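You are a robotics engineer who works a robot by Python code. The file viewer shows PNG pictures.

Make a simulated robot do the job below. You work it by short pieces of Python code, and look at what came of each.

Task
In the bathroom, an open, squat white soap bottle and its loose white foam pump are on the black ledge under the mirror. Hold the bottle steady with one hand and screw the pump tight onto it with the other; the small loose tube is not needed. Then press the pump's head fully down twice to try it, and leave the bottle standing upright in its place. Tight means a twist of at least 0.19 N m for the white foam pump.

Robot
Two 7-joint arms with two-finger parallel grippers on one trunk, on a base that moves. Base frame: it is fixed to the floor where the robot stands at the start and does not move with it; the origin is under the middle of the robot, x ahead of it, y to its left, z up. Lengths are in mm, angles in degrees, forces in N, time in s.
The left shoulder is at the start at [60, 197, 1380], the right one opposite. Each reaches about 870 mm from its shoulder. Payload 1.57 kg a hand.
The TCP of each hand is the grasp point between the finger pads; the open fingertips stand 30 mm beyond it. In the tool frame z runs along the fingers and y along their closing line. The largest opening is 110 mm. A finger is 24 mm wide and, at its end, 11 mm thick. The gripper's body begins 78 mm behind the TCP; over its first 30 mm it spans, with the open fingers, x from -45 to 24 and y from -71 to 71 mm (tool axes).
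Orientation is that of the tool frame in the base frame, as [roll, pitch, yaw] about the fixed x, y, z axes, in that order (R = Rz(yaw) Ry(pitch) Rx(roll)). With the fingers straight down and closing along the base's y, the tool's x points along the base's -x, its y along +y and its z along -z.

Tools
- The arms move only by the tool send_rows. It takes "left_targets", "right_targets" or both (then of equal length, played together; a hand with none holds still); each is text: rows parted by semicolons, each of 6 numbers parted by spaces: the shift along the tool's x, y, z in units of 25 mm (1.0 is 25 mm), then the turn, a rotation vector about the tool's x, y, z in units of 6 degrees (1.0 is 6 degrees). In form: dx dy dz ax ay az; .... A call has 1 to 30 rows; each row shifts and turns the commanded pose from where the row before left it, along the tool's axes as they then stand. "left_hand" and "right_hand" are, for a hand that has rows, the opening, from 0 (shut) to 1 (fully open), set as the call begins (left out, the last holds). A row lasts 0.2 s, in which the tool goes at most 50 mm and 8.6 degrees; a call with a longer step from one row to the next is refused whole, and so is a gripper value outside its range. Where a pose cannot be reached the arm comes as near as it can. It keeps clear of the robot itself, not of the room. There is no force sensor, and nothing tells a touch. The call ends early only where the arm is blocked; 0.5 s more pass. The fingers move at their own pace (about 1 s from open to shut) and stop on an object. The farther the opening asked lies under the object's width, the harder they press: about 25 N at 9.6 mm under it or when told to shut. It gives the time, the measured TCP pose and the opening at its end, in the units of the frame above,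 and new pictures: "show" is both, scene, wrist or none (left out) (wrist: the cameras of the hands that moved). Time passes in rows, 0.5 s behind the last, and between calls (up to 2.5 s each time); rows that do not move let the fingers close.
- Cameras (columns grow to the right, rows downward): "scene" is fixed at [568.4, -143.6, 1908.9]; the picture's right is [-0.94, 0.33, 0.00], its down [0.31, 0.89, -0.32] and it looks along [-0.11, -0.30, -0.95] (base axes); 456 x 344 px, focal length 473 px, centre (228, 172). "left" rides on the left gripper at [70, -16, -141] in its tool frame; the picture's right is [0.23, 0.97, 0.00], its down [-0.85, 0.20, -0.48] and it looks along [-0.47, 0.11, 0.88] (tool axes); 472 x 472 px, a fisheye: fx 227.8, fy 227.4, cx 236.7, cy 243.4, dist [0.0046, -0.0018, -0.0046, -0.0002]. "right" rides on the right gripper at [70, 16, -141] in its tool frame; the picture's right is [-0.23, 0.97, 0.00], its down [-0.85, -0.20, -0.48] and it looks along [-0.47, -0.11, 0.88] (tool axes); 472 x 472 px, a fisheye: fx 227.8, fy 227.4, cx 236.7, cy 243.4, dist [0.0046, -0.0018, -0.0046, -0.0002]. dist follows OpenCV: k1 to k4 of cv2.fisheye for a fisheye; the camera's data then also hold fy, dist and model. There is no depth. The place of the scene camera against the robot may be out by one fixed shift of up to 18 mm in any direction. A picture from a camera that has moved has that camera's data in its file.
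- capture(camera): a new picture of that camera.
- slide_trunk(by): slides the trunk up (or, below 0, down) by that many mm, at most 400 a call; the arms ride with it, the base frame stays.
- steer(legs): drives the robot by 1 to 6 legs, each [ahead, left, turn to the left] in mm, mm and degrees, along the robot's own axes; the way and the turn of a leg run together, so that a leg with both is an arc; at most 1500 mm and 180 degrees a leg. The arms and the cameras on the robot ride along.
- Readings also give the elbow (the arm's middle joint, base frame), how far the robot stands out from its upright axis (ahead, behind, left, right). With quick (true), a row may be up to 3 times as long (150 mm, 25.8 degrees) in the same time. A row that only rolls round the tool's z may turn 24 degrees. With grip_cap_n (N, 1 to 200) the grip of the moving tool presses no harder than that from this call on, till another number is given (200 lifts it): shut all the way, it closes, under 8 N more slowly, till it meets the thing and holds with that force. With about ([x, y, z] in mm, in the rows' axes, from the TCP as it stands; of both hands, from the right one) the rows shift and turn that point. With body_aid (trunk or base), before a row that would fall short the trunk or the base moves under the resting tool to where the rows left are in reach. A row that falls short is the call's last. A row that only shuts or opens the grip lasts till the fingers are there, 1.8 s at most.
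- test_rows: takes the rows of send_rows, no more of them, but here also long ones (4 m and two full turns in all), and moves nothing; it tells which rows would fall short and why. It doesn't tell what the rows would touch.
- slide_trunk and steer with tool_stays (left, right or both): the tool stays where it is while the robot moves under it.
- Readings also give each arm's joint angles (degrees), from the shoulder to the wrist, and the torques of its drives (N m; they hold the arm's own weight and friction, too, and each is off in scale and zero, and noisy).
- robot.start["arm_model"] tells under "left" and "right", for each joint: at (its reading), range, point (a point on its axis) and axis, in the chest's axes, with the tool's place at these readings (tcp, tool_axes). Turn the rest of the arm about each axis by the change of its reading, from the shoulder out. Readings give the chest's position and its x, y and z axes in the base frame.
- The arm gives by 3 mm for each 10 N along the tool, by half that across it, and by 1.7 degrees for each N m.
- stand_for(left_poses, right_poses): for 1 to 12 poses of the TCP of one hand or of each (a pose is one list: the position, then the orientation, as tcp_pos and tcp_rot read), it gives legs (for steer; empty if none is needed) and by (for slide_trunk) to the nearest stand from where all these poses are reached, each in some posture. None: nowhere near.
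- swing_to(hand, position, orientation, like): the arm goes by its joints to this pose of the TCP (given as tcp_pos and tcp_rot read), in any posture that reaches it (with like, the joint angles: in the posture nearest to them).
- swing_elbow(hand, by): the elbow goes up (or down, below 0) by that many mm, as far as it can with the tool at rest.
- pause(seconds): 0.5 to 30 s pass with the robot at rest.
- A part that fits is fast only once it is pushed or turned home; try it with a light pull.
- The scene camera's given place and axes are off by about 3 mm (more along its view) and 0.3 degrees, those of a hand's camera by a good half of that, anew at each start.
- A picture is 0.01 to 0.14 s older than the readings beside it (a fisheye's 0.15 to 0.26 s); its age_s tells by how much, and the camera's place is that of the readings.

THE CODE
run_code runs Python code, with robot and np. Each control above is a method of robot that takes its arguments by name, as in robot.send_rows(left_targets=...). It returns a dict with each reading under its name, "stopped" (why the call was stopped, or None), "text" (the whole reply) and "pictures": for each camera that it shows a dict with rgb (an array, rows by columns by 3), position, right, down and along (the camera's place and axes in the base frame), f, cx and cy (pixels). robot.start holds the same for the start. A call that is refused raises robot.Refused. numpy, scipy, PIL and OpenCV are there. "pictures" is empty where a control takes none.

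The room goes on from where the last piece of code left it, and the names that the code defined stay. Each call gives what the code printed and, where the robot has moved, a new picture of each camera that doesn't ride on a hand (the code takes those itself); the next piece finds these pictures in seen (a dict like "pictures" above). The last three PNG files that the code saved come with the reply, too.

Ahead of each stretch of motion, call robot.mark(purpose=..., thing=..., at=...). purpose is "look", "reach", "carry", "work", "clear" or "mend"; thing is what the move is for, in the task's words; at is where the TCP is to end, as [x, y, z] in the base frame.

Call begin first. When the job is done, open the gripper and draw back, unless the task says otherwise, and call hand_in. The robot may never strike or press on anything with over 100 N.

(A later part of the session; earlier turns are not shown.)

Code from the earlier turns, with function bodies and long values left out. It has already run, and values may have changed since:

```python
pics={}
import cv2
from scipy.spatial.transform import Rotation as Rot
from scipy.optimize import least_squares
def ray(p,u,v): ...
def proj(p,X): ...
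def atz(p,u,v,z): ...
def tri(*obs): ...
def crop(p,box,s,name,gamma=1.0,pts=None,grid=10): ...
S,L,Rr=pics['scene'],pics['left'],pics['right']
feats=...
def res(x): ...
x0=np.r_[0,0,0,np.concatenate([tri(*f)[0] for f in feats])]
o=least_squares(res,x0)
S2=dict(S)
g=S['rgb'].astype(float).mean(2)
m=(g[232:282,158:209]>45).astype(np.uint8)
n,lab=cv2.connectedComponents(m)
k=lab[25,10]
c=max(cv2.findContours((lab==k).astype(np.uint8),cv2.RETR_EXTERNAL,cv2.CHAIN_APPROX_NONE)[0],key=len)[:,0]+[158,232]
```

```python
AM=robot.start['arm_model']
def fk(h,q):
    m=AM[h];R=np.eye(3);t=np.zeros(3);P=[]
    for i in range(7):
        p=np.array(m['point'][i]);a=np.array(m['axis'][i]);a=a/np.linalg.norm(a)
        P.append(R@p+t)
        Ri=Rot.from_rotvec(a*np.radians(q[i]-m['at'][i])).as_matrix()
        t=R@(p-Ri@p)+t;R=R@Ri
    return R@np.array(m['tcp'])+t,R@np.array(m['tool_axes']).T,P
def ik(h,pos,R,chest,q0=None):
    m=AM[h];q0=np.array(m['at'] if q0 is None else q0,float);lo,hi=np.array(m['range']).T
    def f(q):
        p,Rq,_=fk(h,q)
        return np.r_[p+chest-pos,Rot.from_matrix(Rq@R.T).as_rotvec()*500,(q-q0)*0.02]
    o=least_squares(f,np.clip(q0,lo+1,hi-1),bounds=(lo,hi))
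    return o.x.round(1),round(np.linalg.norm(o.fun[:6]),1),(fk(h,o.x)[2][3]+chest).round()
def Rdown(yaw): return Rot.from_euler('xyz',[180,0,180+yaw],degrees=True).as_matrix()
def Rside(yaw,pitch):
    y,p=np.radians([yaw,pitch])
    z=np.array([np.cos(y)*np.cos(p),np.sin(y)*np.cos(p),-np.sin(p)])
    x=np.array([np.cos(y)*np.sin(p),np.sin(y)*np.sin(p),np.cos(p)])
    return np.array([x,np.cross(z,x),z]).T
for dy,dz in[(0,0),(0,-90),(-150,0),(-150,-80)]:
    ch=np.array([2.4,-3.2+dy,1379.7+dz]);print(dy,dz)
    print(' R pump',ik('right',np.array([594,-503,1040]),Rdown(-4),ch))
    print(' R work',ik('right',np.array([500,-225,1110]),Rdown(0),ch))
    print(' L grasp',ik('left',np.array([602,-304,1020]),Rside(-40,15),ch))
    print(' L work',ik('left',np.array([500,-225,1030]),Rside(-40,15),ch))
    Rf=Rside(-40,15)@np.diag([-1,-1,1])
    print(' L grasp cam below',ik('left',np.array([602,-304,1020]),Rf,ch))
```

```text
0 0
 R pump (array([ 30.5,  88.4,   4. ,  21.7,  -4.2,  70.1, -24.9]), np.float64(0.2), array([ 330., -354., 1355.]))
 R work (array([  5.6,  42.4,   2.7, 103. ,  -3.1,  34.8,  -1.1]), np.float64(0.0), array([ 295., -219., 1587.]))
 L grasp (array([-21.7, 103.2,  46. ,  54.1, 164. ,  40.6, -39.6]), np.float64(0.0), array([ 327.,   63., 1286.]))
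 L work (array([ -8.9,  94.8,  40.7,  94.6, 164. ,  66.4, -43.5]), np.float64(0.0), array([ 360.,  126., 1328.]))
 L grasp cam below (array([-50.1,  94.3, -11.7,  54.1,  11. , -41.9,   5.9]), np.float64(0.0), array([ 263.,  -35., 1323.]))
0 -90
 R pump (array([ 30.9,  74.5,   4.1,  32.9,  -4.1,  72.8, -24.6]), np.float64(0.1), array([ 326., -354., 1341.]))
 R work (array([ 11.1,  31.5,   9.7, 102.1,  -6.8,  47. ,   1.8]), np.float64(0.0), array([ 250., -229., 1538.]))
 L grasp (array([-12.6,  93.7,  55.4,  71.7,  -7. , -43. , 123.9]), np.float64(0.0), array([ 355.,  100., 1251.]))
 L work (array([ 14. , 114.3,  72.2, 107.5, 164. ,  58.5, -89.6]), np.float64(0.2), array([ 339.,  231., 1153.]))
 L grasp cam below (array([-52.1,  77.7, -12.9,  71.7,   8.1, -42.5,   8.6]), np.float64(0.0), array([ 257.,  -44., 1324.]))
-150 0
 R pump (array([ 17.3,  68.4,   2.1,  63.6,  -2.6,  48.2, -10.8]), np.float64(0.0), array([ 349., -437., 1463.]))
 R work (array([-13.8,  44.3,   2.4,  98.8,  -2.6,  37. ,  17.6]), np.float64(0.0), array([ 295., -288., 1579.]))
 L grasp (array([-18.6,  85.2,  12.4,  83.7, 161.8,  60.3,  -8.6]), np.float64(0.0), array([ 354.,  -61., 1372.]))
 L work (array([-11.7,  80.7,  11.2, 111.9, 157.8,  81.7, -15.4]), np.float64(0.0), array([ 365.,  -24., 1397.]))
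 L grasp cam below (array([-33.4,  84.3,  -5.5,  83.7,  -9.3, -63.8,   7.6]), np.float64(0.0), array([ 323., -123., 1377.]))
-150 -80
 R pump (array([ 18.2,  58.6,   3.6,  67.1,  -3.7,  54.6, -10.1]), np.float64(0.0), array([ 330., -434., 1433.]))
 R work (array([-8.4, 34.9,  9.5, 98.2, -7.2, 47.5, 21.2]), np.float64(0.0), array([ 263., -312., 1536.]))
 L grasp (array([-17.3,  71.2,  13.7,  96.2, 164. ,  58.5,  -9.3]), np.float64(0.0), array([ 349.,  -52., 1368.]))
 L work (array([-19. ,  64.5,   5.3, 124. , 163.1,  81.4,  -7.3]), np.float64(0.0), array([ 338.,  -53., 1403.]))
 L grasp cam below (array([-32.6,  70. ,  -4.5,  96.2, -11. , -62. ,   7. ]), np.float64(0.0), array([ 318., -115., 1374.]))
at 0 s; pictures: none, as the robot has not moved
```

```python
print('left wall',atz(Rr,460,232,980).round(),atz(L,348,251,980).round())
def ikj(h,pos,R,chest,q0,j,val):
    m=AM[h];q0=np.array(q0,float);lo,hi=np.array(m['range']).T
    def f(q):
        p,Rq,_=fk(h,q)
        return np.r_[p+chest-pos,Rot.from_matrix(Rq@R.T).as_rotvec()*500,(q-q0)*0.001,(q[j]-val)*2]
    o=least_squares(f,np.clip(q0,lo+1,hi-1),bounds=(lo,hi))
    return o.x.round(1),round(np.linalg.norm(o.fun[:6]),1),(fk(h,o.x)[2][3]+chest).round()
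for dy,dz in[(-150,0),(-150,-80)]:
  ch=np.array([2.4,-3.2+dy,1379.7+dz]);print(dy,dz)
  for pos in([500,-220,1045],[602,-304,1015]):
    for j3 in(0,15,30,45,60):
        print(pos,ikj('left',np.array(pos),Rside(-40,18),ch,[-12.6,93.7,55.4,71.7,-7,-43,123.9],2,j3))
```

```text
left wall [589. 259. 980.] [594. 275. 980.]
-150 0
[500, -220, 1045] (array([-18.9,  74.6,   4.5, 116.3, -17.7, -80.8, 172. ]), np.float64(2.2), array([ 352.,  -56., 1430.]))
[500, -220, 1045] (array([ -6.8,  76.5,  15. , 116.2, -22.7, -76.4, 160.9]), np.float64(0.0), array([ 367.,    0., 1420.]))
[500, -220, 1045] (array([ 10.8,  83.8,  30. , 116.2, -29.1, -68.1, 143. ]), np.float64(0.0), array([ 370.,   87., 1384.]))
[500, -220, 1045] (array([ 30. ,  98.7,  45. , 116.2, -33. , -55.4, 119.4]), np.float64(0.0), array([ 336.,  176., 1309.]))
[500, -220, 1045] (array([ 58.4, 133.2,  60. , 116.1, -19.9, -34.3,  64.4]), np.float64(0.0), array([ 199.,  212., 1155.]))
[602, -304, 1015] (array([-20.9,  83.6,  10.4,  84.9, -15.4, -57.8, 172. ]), np.float64(7.2), array([ 350.,  -71., 1381.]))
[602, -304, 1015] (array([-16.7,  84.6,  15. ,  84.1, -18.4, -56. , 168.8]), np.float64(0.0), array([ 357.,  -52., 1376.]))
[602, -304, 1015] (array([ -4.8,  89.6,  30. ,  84.1, -23.8, -51.3, 153.9]), np.float64(0.0), array([ 369.,    2., 1353.]))
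[602, -304, 1015] (array([  6.3,  98.1,  45. ,  84.1, -28.1, -45.1, 136.8]), np.float64(0.0), array([ 365.,   55., 1312.]))
[602, -304, 1015] (array([ 16.1, 110.5,  60. ,  84.1, -29.8, -37.4, 116.1]), np.float64(0.0), array([ 343.,   95., 1256.]))
-150 -80
[500, -220, 1045] (array([-17.2,  59.4,   6.4, 127.3, -17. , -76.4, 172. ]), np.float64(3.9), array([ 331.,  -42., 1429.]))
[500, -220, 1045] (array([ -8.2,  60.6,  15. , 127.1, -18.9, -73.5, 164.7]), np.float64(0.0), array([ 343.,   -4., 1424.]))
[500, -220, 1045] (array([  7.8,  66.6,  30. , 127.1, -21.5, -68. , 149.2]), np.float64(0.0), array([ 357.,   69., 1396.]))
[500, -220, 1045] (array([ 24.2,  78.8,  45. , 127.1, -22.4, -60.5, 128.7]), np.float64(0.0), array([ 353.,  150., 1337.]))
[500, -220, 1045] (array([ 42.1, 102.4,  60. , 127.1, -17.6, -50. ,  94.7]), np.float64(0.0), array([ 303.,  224., 1217.]))
[602, -304, 1015] (array([-20.4,  69.7,  10.9,  96.7, -13.3, -55.9, 172. ]), np.float64(7.7), array([ 342.,  -66., 1376.]))
[602, -304, 1015] (array([-16.5,  70.4,  15. ,  96.2, -15.3, -54.4, 169.5]), np.float64(0.0), array([ 349.,  -49., 1373.]))
[602, -304, 1015] (array([ -4.3,  75.3,  30. ,  96.2, -17.4, -50.9, 154.2]), np.float64(0.0), array([ 366.,    6., 1350.]))
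[602, -304, 1015] (array([  7.2,  84. ,  45. ,  96.2, -18.2, -46.4, 136. ]), np.float64(0.0), array([ 372.,   60., 1309.]))
[602, -304, 1015] (array([ 17.3,  97.2,  60. ,  96.2, -16.5, -41.4, 113. ]), np.float64(0.0), array([ 362.,  108., 1244.]))
at 0 s; pictures: none, as the robot has not moved
```

```python
ch=np.array([2.4,-153.2,1379.7])
qg=ikj('left',np.array([495,-214,1055]),Rside(-40,18),ch,[-12.6,93.7,55.4,71.7,-7,-43,123.9],2,35);print(qg)
q0=np.array(AM['left']['at'])
def walld(X): return 668+0.067*(X[1]+405)-X[0]
for s in np.linspace(0,1,11):
    q=q0+(qg[0]-q0)*s;p,R,P=fk('left',q);p=p+ch
    print(round(s,1),p.round(),'tip wall',round(walld(p+30*R[:,2])),'cam',(p+R@[70,-16,-141]).round(),'elbow',(P[3]+ch).round())
```

```text
(array([ 18.1,  86. ,  35. , 118.9, -30.6, -65.1, 135.8]), np.float64(0.0), array([ 363.,  124., 1374.]))
0.0 [ 442. -228. 1346.] tip wall 238 cam [ 372. -244. 1487.] elbow [ 195.  -46. 1647.]
0.1 [ 482. -223. 1278.] tip wall 196 cam [ 407. -248. 1415.] elbow [ 226.  -48. 1628.]
0.2 [ 511. -216. 1212.] tip wall 166 cam [ 434. -245. 1347.] elbow [ 256.  -45. 1607.]
0.3 [ 528. -209. 1151.] tip wall 147 cam [ 452. -238. 1287.] elbow [ 284.  -36. 1583.]
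0.4 [ 535. -204. 1098.] tip wall 139 cam [ 462. -230. 1236.] elbow [ 309.  -21. 1557.]
0.5 [ 532. -204. 1056.] tip wall 140 cam [ 463. -221. 1197.] elbow [ 331.   -3. 1529.]
0.6 [ 524. -209. 1026.] tip wall 146 cam [ 460. -210. 1171.] elbow [ 348.   19. 1499.]
0.7 [ 513. -215. 1011.] tip wall 154 cam [ 452. -198. 1156.] elbow [ 360.   44. 1469.]
0.8 [ 504. -221. 1012.] tip wall 160 cam [ 443. -181. 1153.] elbow [ 367.   71. 1437.]
0.9 [ 497. -222. 1028.] tip wall 163 cam [ 432. -159. 1157.] elbow [ 368.   98. 1406.]
1.0 [ 495. -214. 1055.] tip wall 162 cam [ 419. -129. 1165.] elbow [ 363.  124. 1374.]
at 0 s; pictures: none, as the robot has not moved
```

```python
robot.mark(purpose="reach",thing="soap bottle and foam pump",at=[444,-229,1343])
r=robot.steer(legs=[[0,-150,0]])
print(r['text'])
p=r['pictures']['scene'];print({k:v for k,v in p.items() if k!='rgb'})
for c in ['left','right']:
    pics[c+'1']=robot.capture(camera=c)['pictures'][c]
L1,R1=pics['left1'],pics['right1']
crop(L1,(40,150,240,290),6,'a.png',0.7)
crop(R1,(200,180,472,320),5,'b.png',0.6)
```

```text
time: 5.8
left_tcp_pos: [443.7, -153.9, 1343.4]
left_tcp_rot: [179.8, -0.1, -180.0]
left_opening: 109.8
left_joint angles: [-33.9, 25.2, 2.5, 82.2, -1.1, 72.7, 36.5]
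left_joint torques: [1.38, -13.74, 0.04, -6.54, 0.13, -0.05, 0.02]
left_elbow: [196.1, 32.5, 1649.2]
right_tcp_pos: [294.9, -503.8, 1288.7]
right_tcp_rot: [179.8, -0.2, -179.9]
right_opening: 109.9
right_joint angles: [53.2, 3.7, 8.7, 122.4, -0.7, 53.9, -44.0]
right_joint torques: [-0.73, -8.59, 0.0, -5.82, 0.05, 0.08, 0.09]
right_elbow: [95.1, -311.0, 1685.9]
trunk travel left (down, up): [-875.0, 115.0]
robot x, y, heading: [1.5, -72.4, -0.1]
stands out: [495.0, 291.0, 285.0, 503.0]
chest position: [2.3, -76.3, 1379.2]
chest axes: [[1.0, 0.0001, -0.0016], [0.0, 1.0, 0.0042], [0.0016, -0.0042, 1.0]]
stopped in leg 1: the robot was blocked; the commanded pose is now the measured one
{'position': array([ 568.4, -143.6, 1908.9]), 'right': array([-0.944 ,  0.3299,  0.    ]), 'down': array([ 0.3123,  0.8935, -0.3228]), 'along': array([-0.1065, -0.3047, -0.9465]), 'f': 472.6, 'cx': 228.0, 'cy': 172.0, 'age_s': 0.076}
at 6 s; pictures: scene, a.png, b.png
```

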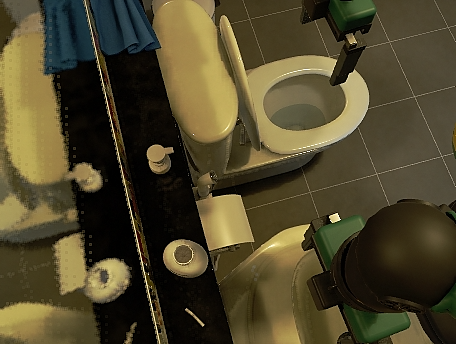

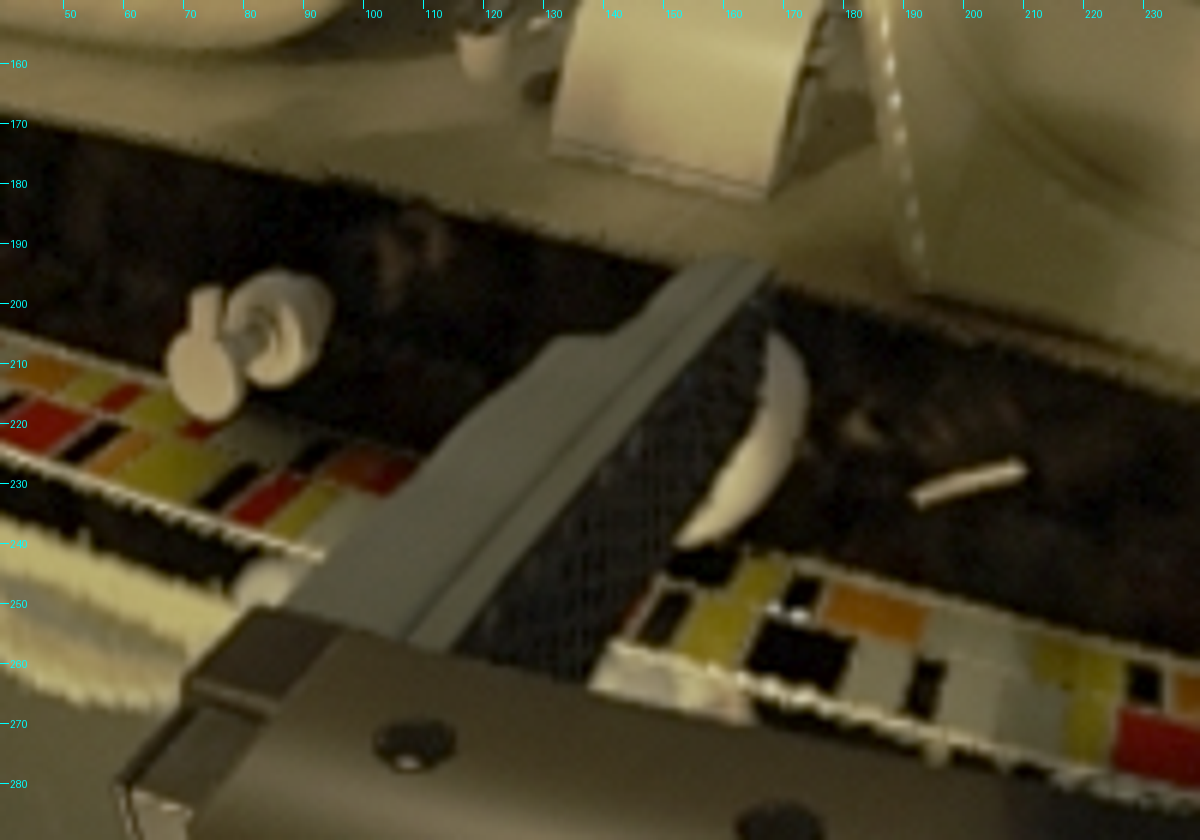

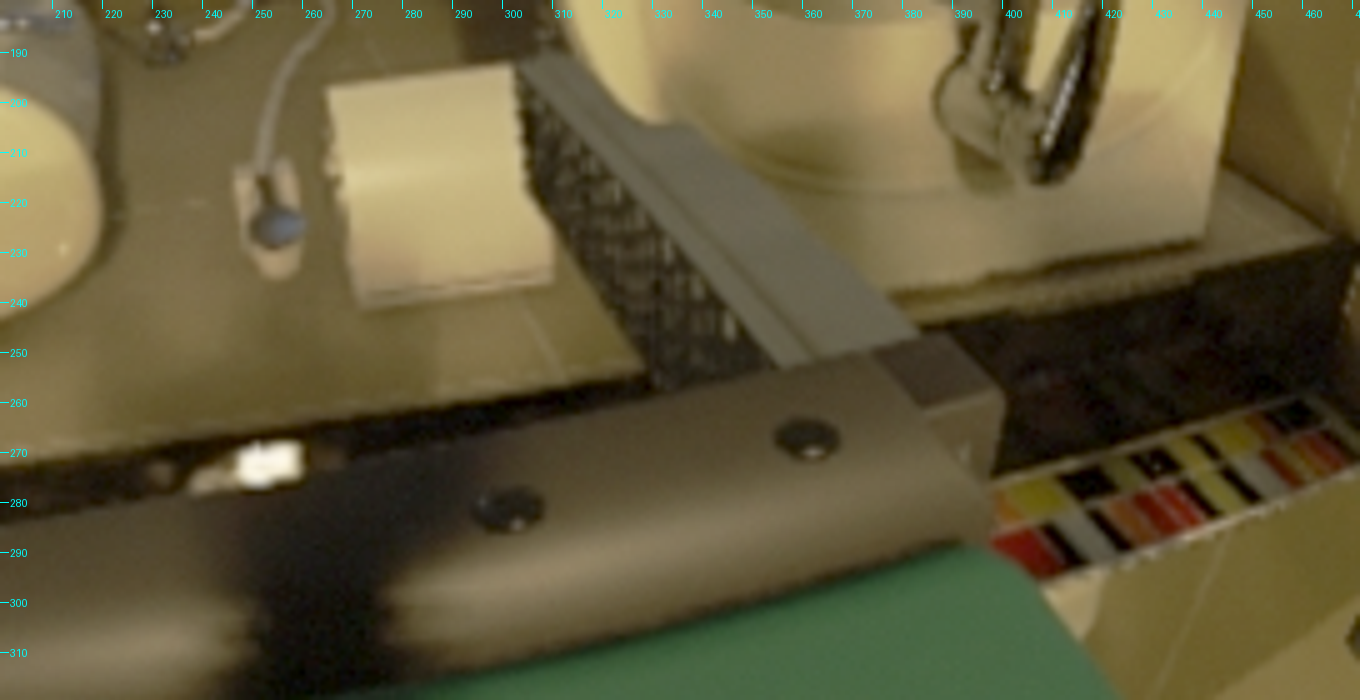

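```python
crop(L1,(0,0,472,472),2,'a.png',0.6,grid=0)
crop(R1,(0,0,472,472),2,'b.png',0.6,grid=0)
ch=np.array(r['chest position'])
print(' R pump',ik('right',np.array([594,-503,1040]),Rdown(-4),ch))
print(' R pump up',ik('right',np.array([594,-503,1150]),Rdown(-4),ch))
print(' R work',ik('right',np.array([500,-225,1110]),Rdown(0),ch))
for pos in([485,-206,1085],[602,-304,1015]):
    for j3 in(15,25,35,45):
        print(pos,ikj('left',np.array(pos),Rside(-40,18),ch,[-12.6,93.7,55.4,71.7,-7,-43,123.9],2,j3))
print('head',tri((S2,155.4,152.6),(L,51.3,207),(L1,73.7,212)),tri((S2,172.8,149.3),(L,52,193),(L1,73.8,197.3)),tri((L,51.3,207),(L1,73.7,212),(R1,253.5,271.5)))
print('tube',tri((S2,185,308.2),(L,163.5,227),(L1,192,232.5)),tri((S2,203,325.5),(L,180.7,221),(L1,210,227)))
```

```text
R pump (array([ 24.7,  74.2,   2.9,  51. ,  -3.4,  54.9, -18. ]), np.float64(0.0), array([ 341., -399., 1432.]))
 R pump up (array([ 25.4,  61.4,   4.2,  55.3,  -4. ,  63.6, -17.6]), np.float64(0.0), array([ 323., -393., 1499.]))
 R work (array([ -4.1,  42.5,   2.5, 102.6,  -2.7,  35. ,   8.1]), np.float64(0.0), array([ 295., -253., 1586.]))
[485, -206, 1085] (array([-20.2,  68.5,  15. , 118.7,  -9. , -75.4, 164.4]), np.float64(0.0), array([ 340.,   11., 1462.]))
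[485, -206, 1085] (array([ -9.5,  72.2,  25. , 118.7, -12.4, -73.4, 153.5]), np.float64(0.0), array([ 359.,   58., 1445.]))
[485, -206, 1085] (array([  1.3,  78.3,  35. , 118.7, -15.8, -70.5, 141.1]), np.float64(0.0), array([ 371.,  110., 1415.]))
[485, -206, 1085] (array([ 12.4,  87.5,  45. , 118.7, -18.8, -66.2, 126.3]), np.float64(0.0), array([ 370.,  165., 1369.]))
[602, -304, 1015] (array([-27. ,  87.7,  15. ,  72.2,  -8.9, -49.3, 167.6]), np.float64(0.0), array([ 334.,  -26., 1359.]))
[602, -304, 1015] (array([-20.2,  90.2,  25. ,  72.2, -12.5, -48. , 158.2]), np.float64(0.0), array([ 346.,    2., 1347.]))
[602, -304, 1015] (array([-13.8,  93.9,  35. ,  72.2, -16. , -46.2, 148.3]), np.float64(0.0), array([ 354.,   30., 1330.]))
[602, -304, 1015] (array([ -7.8,  98.9,  45. ,  72.2, -19.2, -43.8, 137.8]), np.float64(0.0), array([ 357.,   57., 1308.]))
head (array([ 594.4, -502.9, 1075. ]), [1.9, 0.8, 2.6]) (array([ 560.6, -502. , 1069.5]), [0.5, 0.5, 1.0]) (array([ 588.5, -526.8, 1024.2]), [31.2, 29.9, 60.5])
tube (array([ 632.3, -221.7,  987.9]), [0.2, 0.5, 0.3]) (array([ 610.3, -181.2,  982. ]), [0.3, 0.2, 0.2])
at 6 s; pictures: a.png, b.png
```

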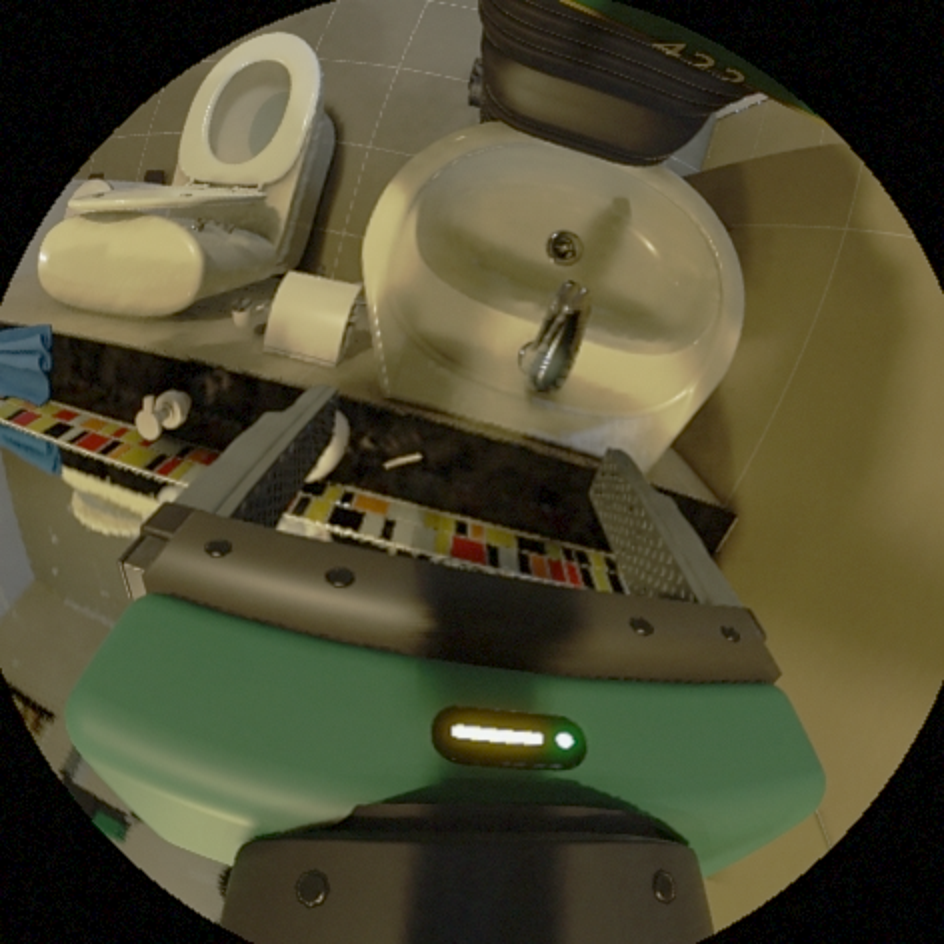

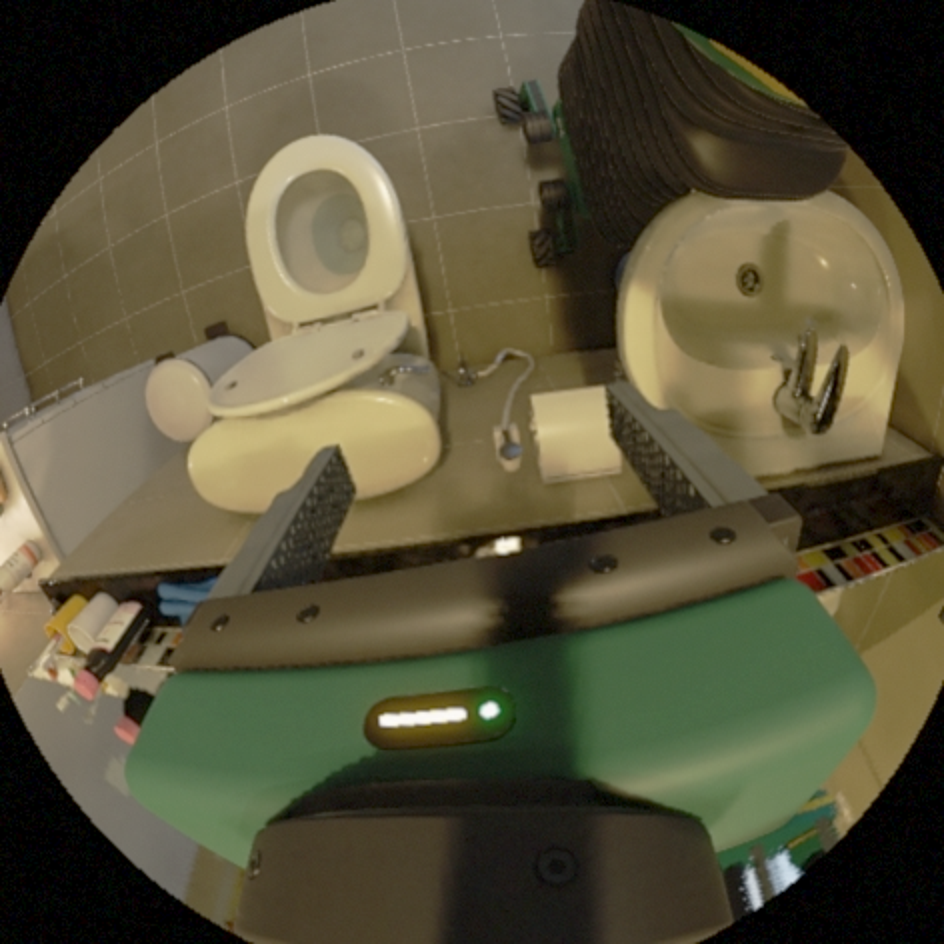

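```python
crop(R1,(240,70,350,190),8,'a.png',0.5)
crop(Rr,(240,70,350,190),8,'b.png',0.5)
print([atz(R1,310,134,z).round() for z in(0,200,400,600)])
print([proj(Rr,atz(R1,310,134,z)).round() for z in(0,200,400,600)])
```

```text
[array([327., -37.,   0.]), array([ 313., -100.,  200.]), array([ 299., -163.,  400.]), array([ 284., -226.,  600.])]
[array([300., 135.]), array([298., 135.]), array([295., 136.]), array([291., 136.])]
at 6 s; pictures: a.png, b.png
```

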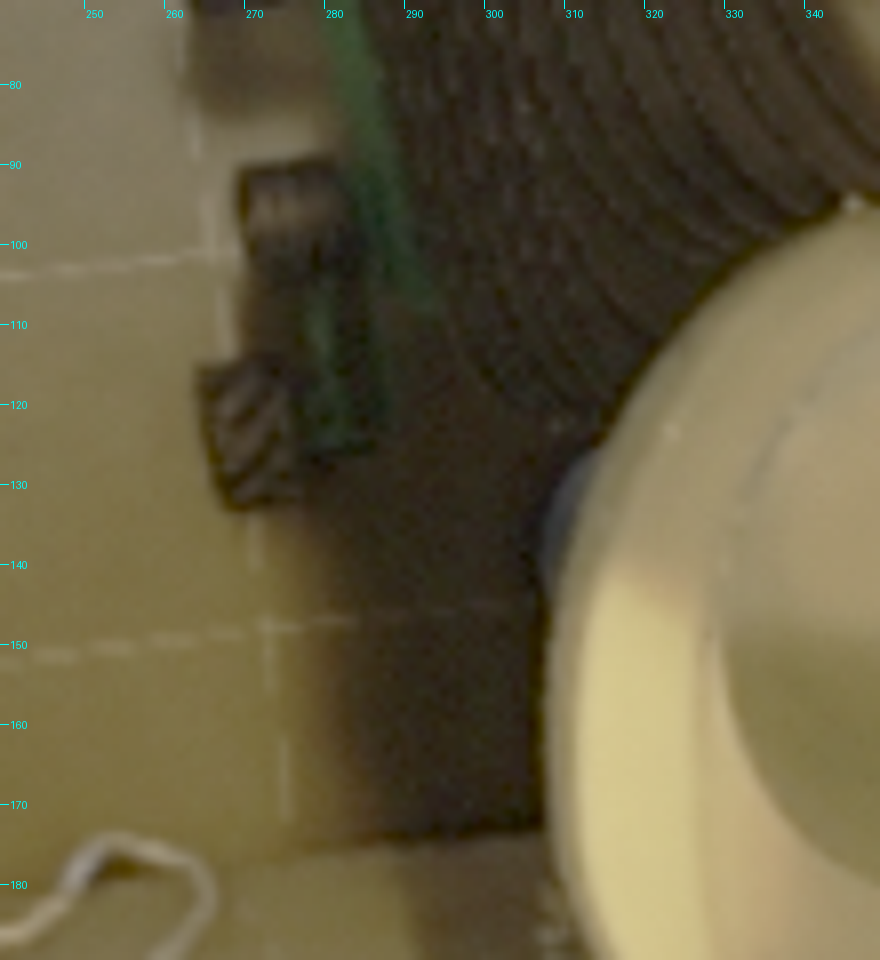

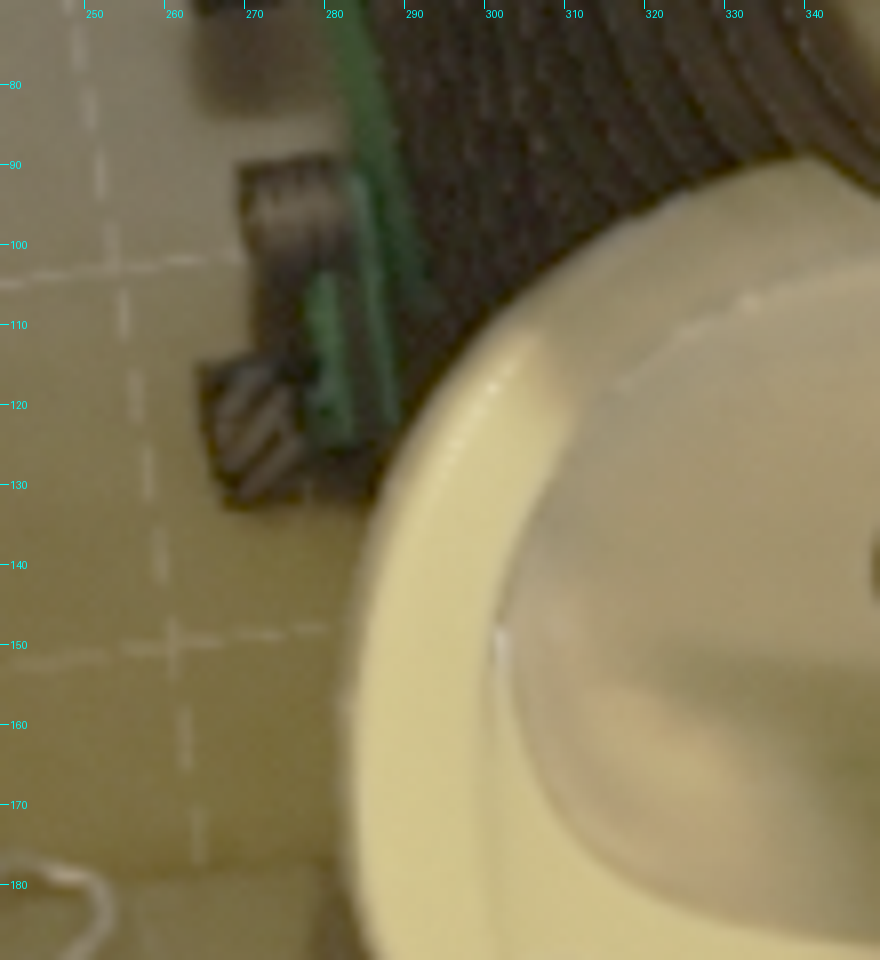

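```python
PL0=np.array([487,-208,1085])
qg=ikj('left',PL0,Rside(-40,18),ch,[-12.6,93.7,55.4,71.7,-7,-43,123.9],2,35);print(qg)
for s in np.linspace(0,1,11):
    q=q0+(qg[0]-q0)*s;p,R,P=fk('left',q);p=p+ch
    tips=[(p+R@[0,y,30]).round() for y in(-66,66)]
    print(round(s,1),p.round(),tips,'cam',(p+R@[70,-16,-141]).round(),'elbow',(P[3]+ch).round())
print(Rot.from_matrix(Rside(-40,18)).as_euler('xyz',degrees=True))
```

```text
(array([  1. ,  78.2,  35. , 118.1, -15.5, -70.1, 141.3]), np.float64(0.0), array([ 370.,  108., 1416.]))
0.0 [ 442. -151. 1346.] [array([ 442., -217., 1316.]), array([ 442.,  -85., 1316.])] cam [ 372. -167. 1487.] elbow [ 195.   31. 1646.]
0.1 [ 474. -166. 1285.] [array([ 488., -232., 1260.]), array([ 464., -103., 1250.])] cam [ 398. -185. 1422.] elbow [ 220.   25. 1630.]
0.2 [ 497. -178. 1228.] [array([ 524., -243., 1210.]), array([ 479., -121., 1186.])] cam [ 419. -197. 1363.] elbow [ 244.   23. 1612.]
0.3 [ 512. -188. 1176.] [array([ 551., -249., 1167.]), array([ 485., -142., 1128.])] cam [ 433. -206. 1312.] elbow [ 268.   25. 1592.]
0.4 [ 519. -198. 1132.] [array([ 569., -251., 1132.]), array([ 485., -165., 1078.])] cam [ 442. -211. 1270.] elbow [ 290.   30. 1570.]
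0.5 [ 520. -208. 1097.] [array([ 578., -250., 1105.]), array([ 480., -191., 1039.])] cam [ 446. -211. 1237.] elbow [ 310.   38. 1547.]
0.6 [ 515. -217. 1073.] [array([ 581., -245., 1086.]), array([ 473., -219., 1015.])] cam [ 445. -207. 1215.] elbow [ 328.   48. 1522.]
0.7 [ 508. -223. 1061.] [array([ 579., -235., 1074.]), array([ 465., -246., 1007.])] cam [ 441. -196. 1202.] elbow [ 343.   61. 1497.]
0.8 [ 501. -225. 1059.] [array([ 572., -221., 1069.]), array([ 461., -267., 1016.])] cam [ 434. -179. 1195.] elbow [ 356.   75. 1470.]
0.9 [ 493. -221. 1068.] [array([ 563., -201., 1070.]), array([ 461., -279., 1040.])] cam [ 425. -154. 1194.] elbow [ 365.   91. 1443.]
1.0 [ 487. -208. 1085.] [array([ 552., -176., 1076.]), array([ 467., -277., 1076.])] cam [ 411. -123. 1195.] elbow [ 370.  108. 1416.]
[180. -72. -40.]
at 6 s; pictures: none, as the robot has not moved
```

```python
robot.mark(purpose="reach",thing="soap bottle",at=[487,-208,1085])
r=robot.swing_to(hand="left",position=PL0.tolist(),orientation=[180,-72,-40],like=qg[0].tolist())
print(r['text'])
L2=robot.capture(camera='left')['pictures']['left']
crop(L2,(0,0,472,472),2,'a.png',0.7,grid=0)
crop(L2,(170,110,310,260),7,'b.png',0.7)
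```

```text
time: 9.9
left_tcp_pos: [487.7, -207.3, 1084.7]
left_tcp_rot: [-179.4, -71.9, -40.7]
left_opening: 109.8
left_joint angles: [0.4, 77.2, 35.1, 118.8, -14.7, -70.4, 141.4]
left_joint torques: [1.0, -13.31, 5.12, -0.5, -0.8, -1.1, 0.07]
left_elbow: [369.2, 107.4, 1418.8]
right_tcp_pos: [293.8, -500.6, 1289.0]
right_tcp_rot: [179.9, -0.2, -179.9]
right_opening: 109.9
right_joint angles: [53.3, 3.6, 8.6, 122.2, -0.7, 54.3, -44.3]
right_joint torques: [0.01, -8.62, 0.1, -6.5, 0.0, 0.0, 0.04]
right_elbow: [96.7, -310.2, 1685.3]
trunk travel left (down, up): [-875.0, 115.0]
robot x, y, heading: [1.5, -72.4, -0.1]
stands out: [554.0, 290.0, 283.0, 500.0]
chest position: [2.7, -72.8, 1376.4]
chest axes: [[1.0, 0.0, -0.0018], [0.0, 1.0, 0.0013], [0.0018, -0.0013, 1.0]]
at 10 s; pictures: scene, a.png, b.png
```

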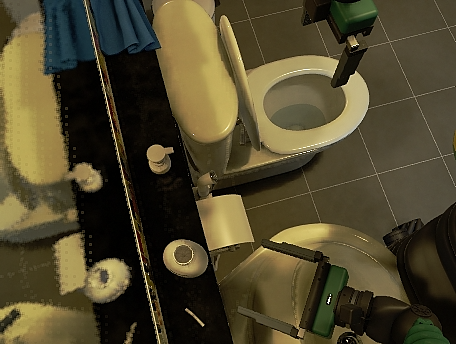

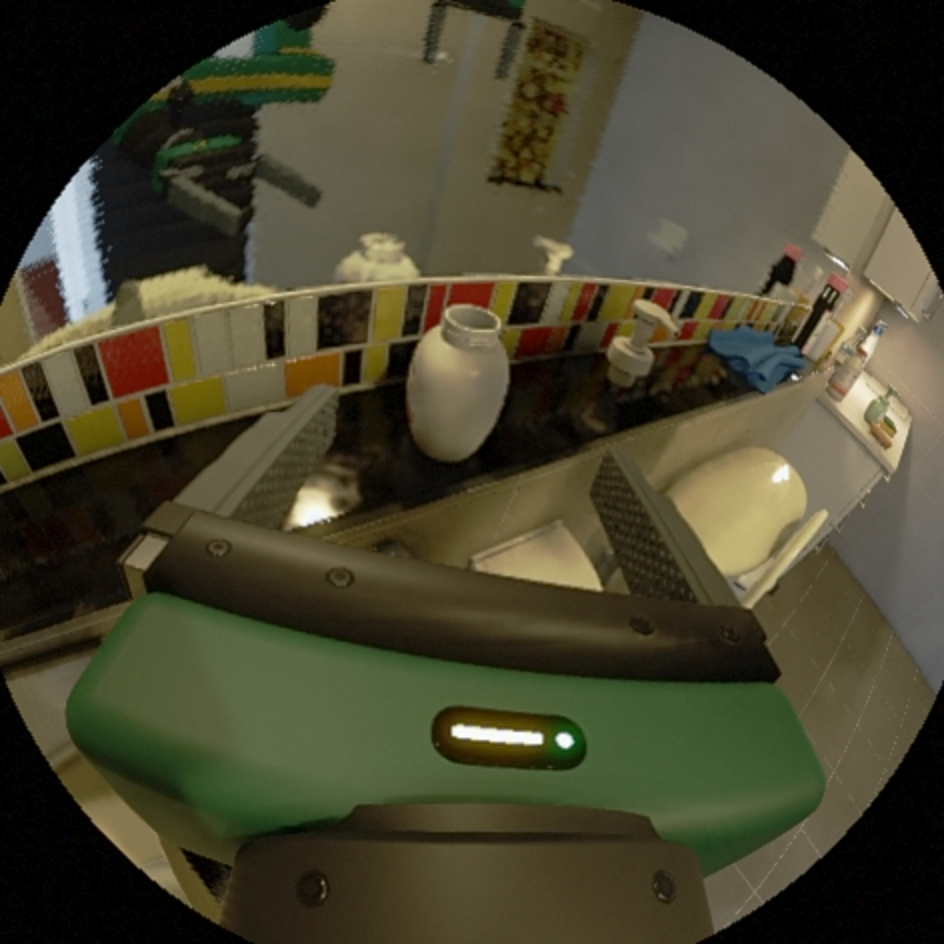

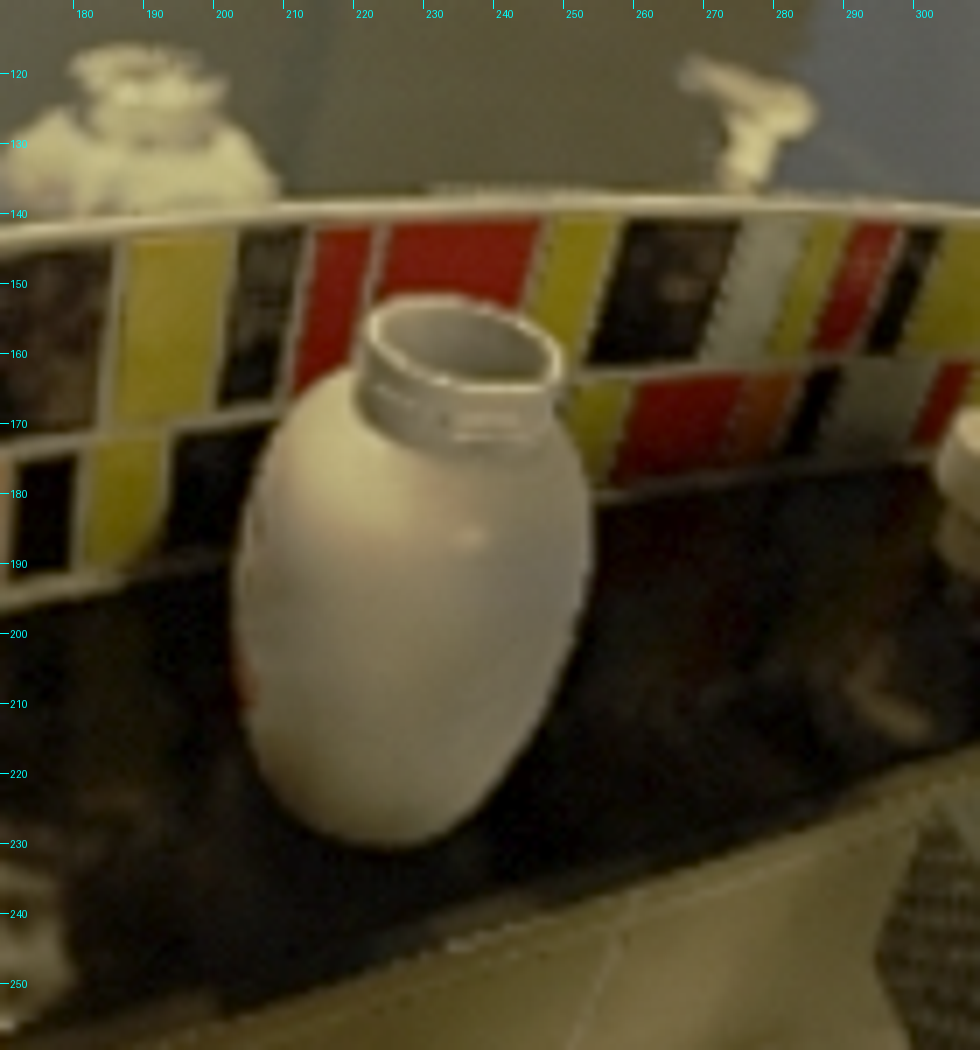

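```python
print('mouth',tri((S2,182.7,254),(L2,235.7,158.6)))
crop(L2,(290,135,355,205),14,'a.png',0.8)
def circ(c,rad,n=36,ax=np.array([0,0,1.])):
    ax=ax/np.linalg.norm(ax);e1=np.cross([0,1,0],ax);e1/=np.linalg.norm(e1);e2=np.cross(ax,e1)
    t=np.linspace(0,2*np.pi,n,endpoint=False)
    return np.array(c)+rad*(np.outer(np.cos(t),e1)+np.outer(np.sin(t),e2))
M=tri((S2,182.7,254),(L2,235.7,158.6))[0]
def ell(z,a,b,n=48):
    t=np.linspace(0,2*np.pi,n,endpoint=False);u=np.array([.767,-.641,0]);v=np.array([.641,.767,0])
    return np.array([M[0],M[1],z])+a*np.outer(np.cos(t),u)+b*np.outer(np.sin(t),v)
pts=np.r_[circ(M,17.5),ell(1030,43,33.5),ell(985,36,26)]
crop(L2,(190,140,270,240),10,'b.png',0.7,pts=proj(L2,pts))
```

```text
mouth (array([ 605.3, -301.8, 1070.2]), [4.5, 4.5])
at 10 s; pictures: a.png, b.png
```

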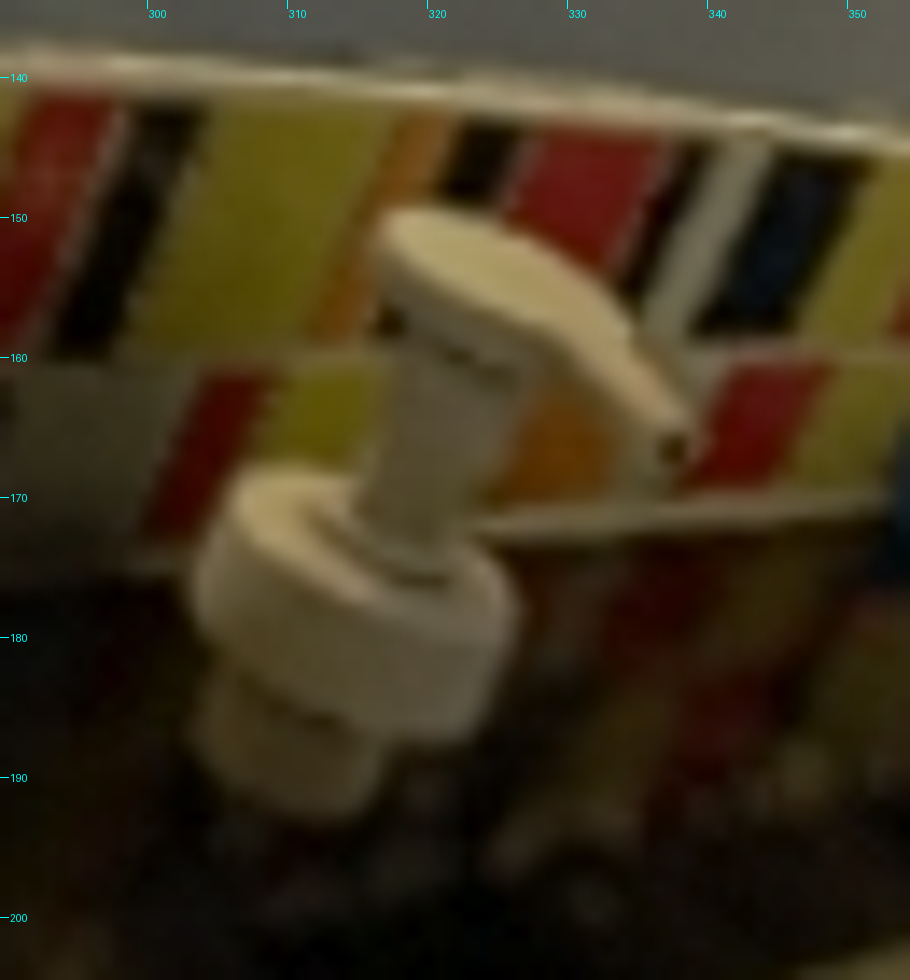

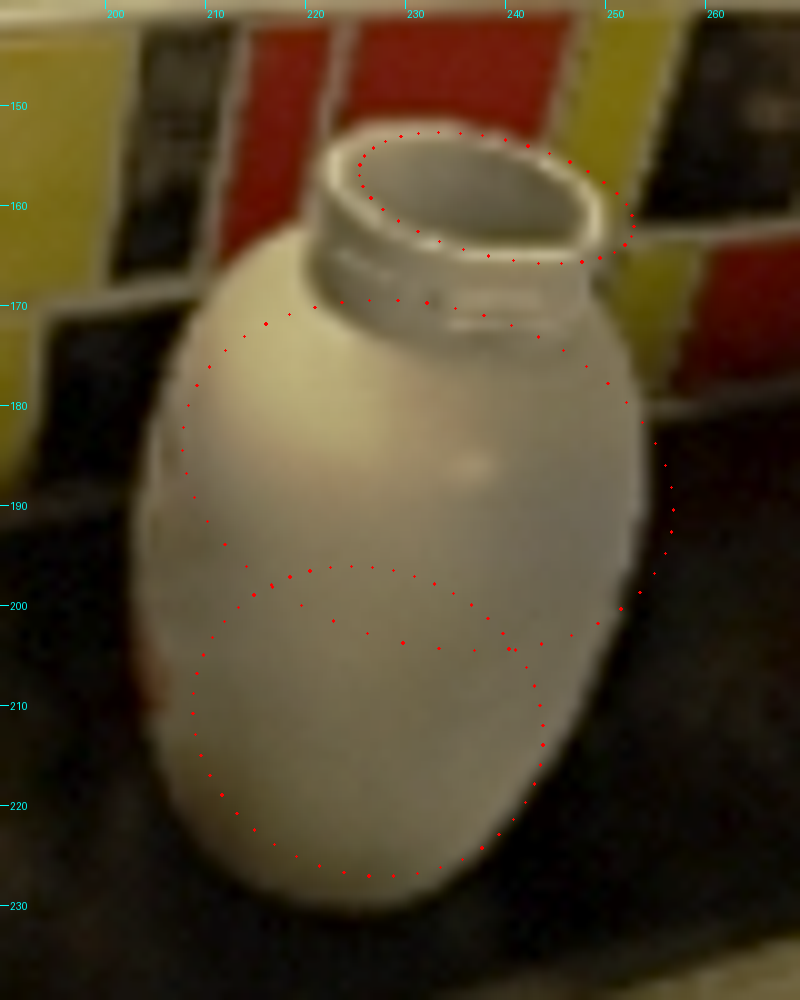

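```python
def pose(r,h): return np.array(r[h+'_tcp_pos']),Rot.from_euler('xyz',r[h+'_tcp_rot'],degrees=True).as_matrix()
Sa=robot.capture(camera='scene')['pictures']['scene']
pL,RL=pose(r,'left');pR,RR=pose(r,'right')
def fingerpts(p,R,op): return np.array([p+R@[x,s*y,30] for s in(-1,1) for y in(op/2,op/2+11) for x in(-12,12)])
Sa2=dict(Sa);Sa2['position']=S2['position']
crop(Sa,(225,225,345,344),8,'a.png',0.6,pts=proj(Sa2,fingerpts(pL,RL,110)))
crop(Sa,(295,10,385,100),10,'b.png',0.6,pts=proj(Sa2,fingerpts(pR,RR,110)))
crop(L2,(100,170,380,320),5,'c.png',0.6,pts=proj(L2,fingerpts(pL,RL,110)))
print(L2['position'],pL+RL@[70,-16,-141])
```

```text
[ 411.4 -124.5 1193.1] [ 411.93518596 -122.9762695  1195.0911293 ]
at 10 s; pictures: a.png, b.png, c.png
```

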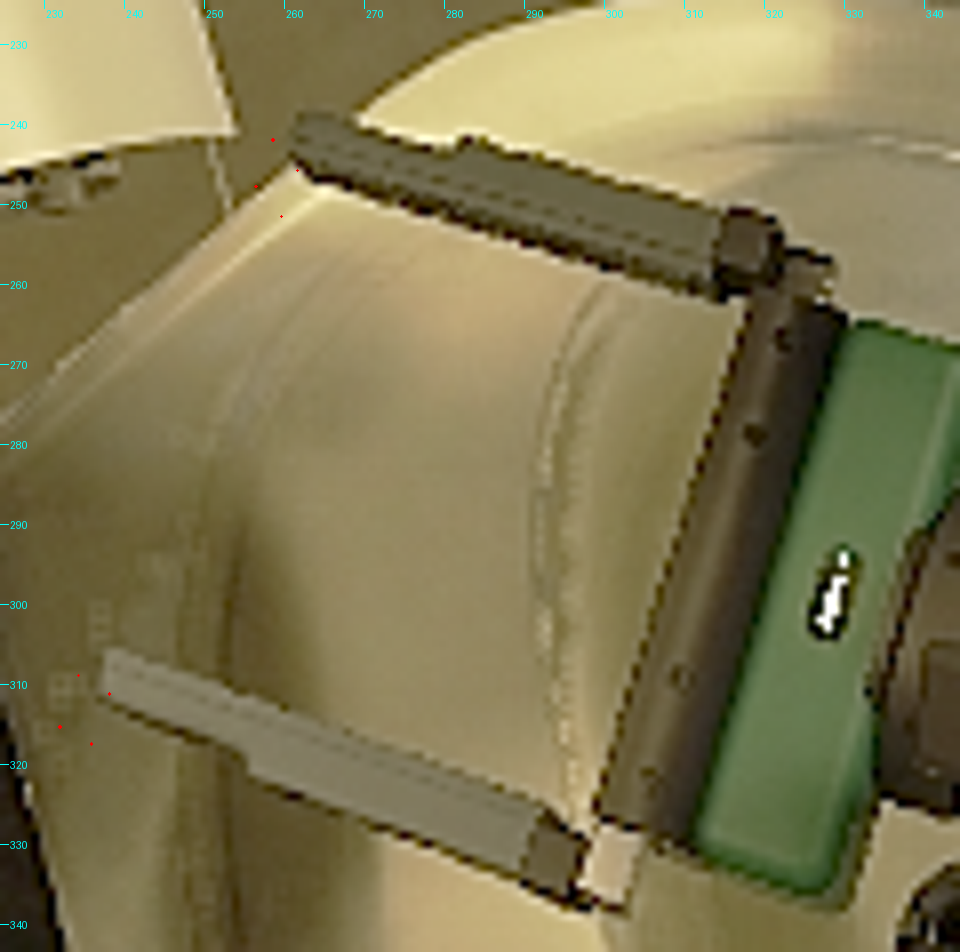

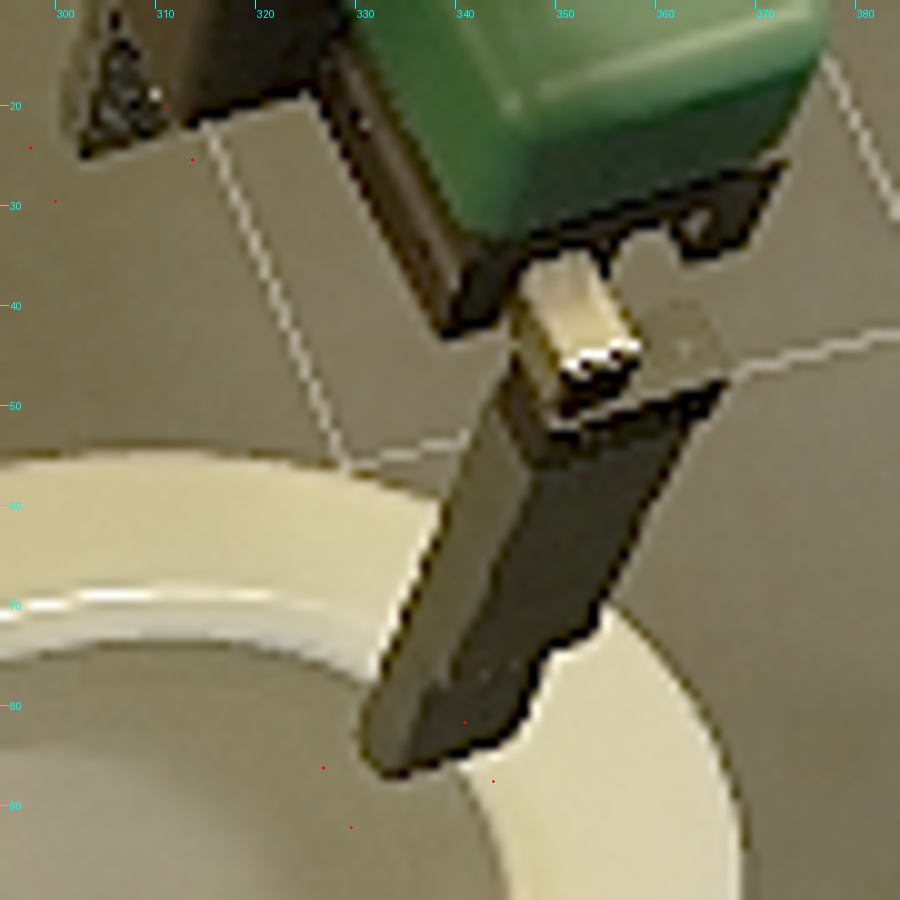

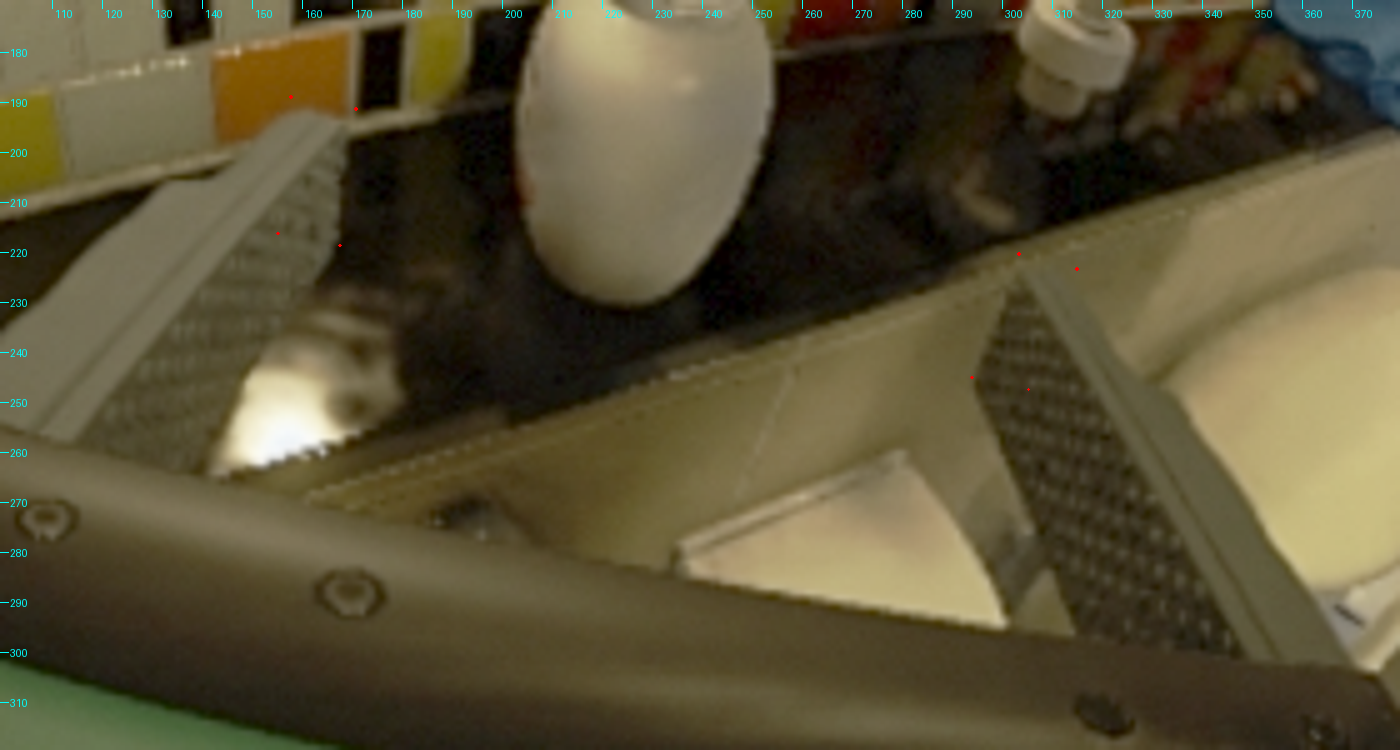

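```python
rc=robot.capture(camera='left');print(rc['text']);print(rc['pictures']['left']['position'])
known=[(pL+RL@[12,55,28.5],(260.5,244.8)),(pL+RL@[12,-55,28.5],(237.7,305.2)),(pR+RR@[-12,-55,28.5],(302.5,25.3))]
feats=[[(S,182.7,254),(L2,235.7,158.6)],[(S,155.4,152.6),(L2,325.6,154.6)],[(S,158.6,161.3),(L2,316.2,174.2)],[(S,172.8,149.3),(L2,338,165)]]
def res(x):
    S3=dict(S);S3['position']=S['position']+x[:3]
    out=[]
    for i,f in enumerate(feats):
        X=x[3+3*i:6+3*i]
        for p,u,v in f: out+=list(proj(S3 if p is S else p,X)-[u,v])
    for X,uv in known: out+=list(proj(S3,X)-uv)
    return np.r_[out,x[:3]/15]
x0=np.r_[0,0,0,np.concatenate([tri(*f)[0] for f in feats])]
o=least_squares(res,x0);print(o.x.reshape(-1,3).round(1));print(o.fun.round(1))
S3=dict(S);S3['position']=S['position']+o.x[:3]
M=o.x[3:6];H=o.x[6:9]
pts=np.r_[circ(M,17.5),ell(1030,43,33.5),ell(1015,43,33.5),ell(980,36,26)]
crop(L2,(190,140,270,240),10,'b.png',0.7,pts=proj(L2,pts))
C=o.x[9:12]
pts=np.r_[circ(H,17.3),circ(C,21.5),circ(C-[0,0,18],21.5),circ(C-[0,0,50],15)]
crop(L2,(290,135,355,205),14,'a.png',0.6,pts=proj(L2,pts))
```

```text
taken
[ 411.4 -124.5 1193.1]
[[   9.    -4.8    2. ]
 [ 609.8 -300.3 1068.5]
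 [ 601.1 -502.5 1067.5]
 [ 601.4 -501.4 1022.7]
 [ 567.8 -498.6 1065.9]]
[-0.1  0.3  0.2  0.  -0.2  0.2  0.3  0.1 -0.1  0.1  0.1  0.  -0.2  0.3
  0.3  0.1 -0.5 -0.7  0.3 -0.2  0.6  0.   0.6 -0.3  0.1]
at 10 s; pictures: b.png, a.png
```

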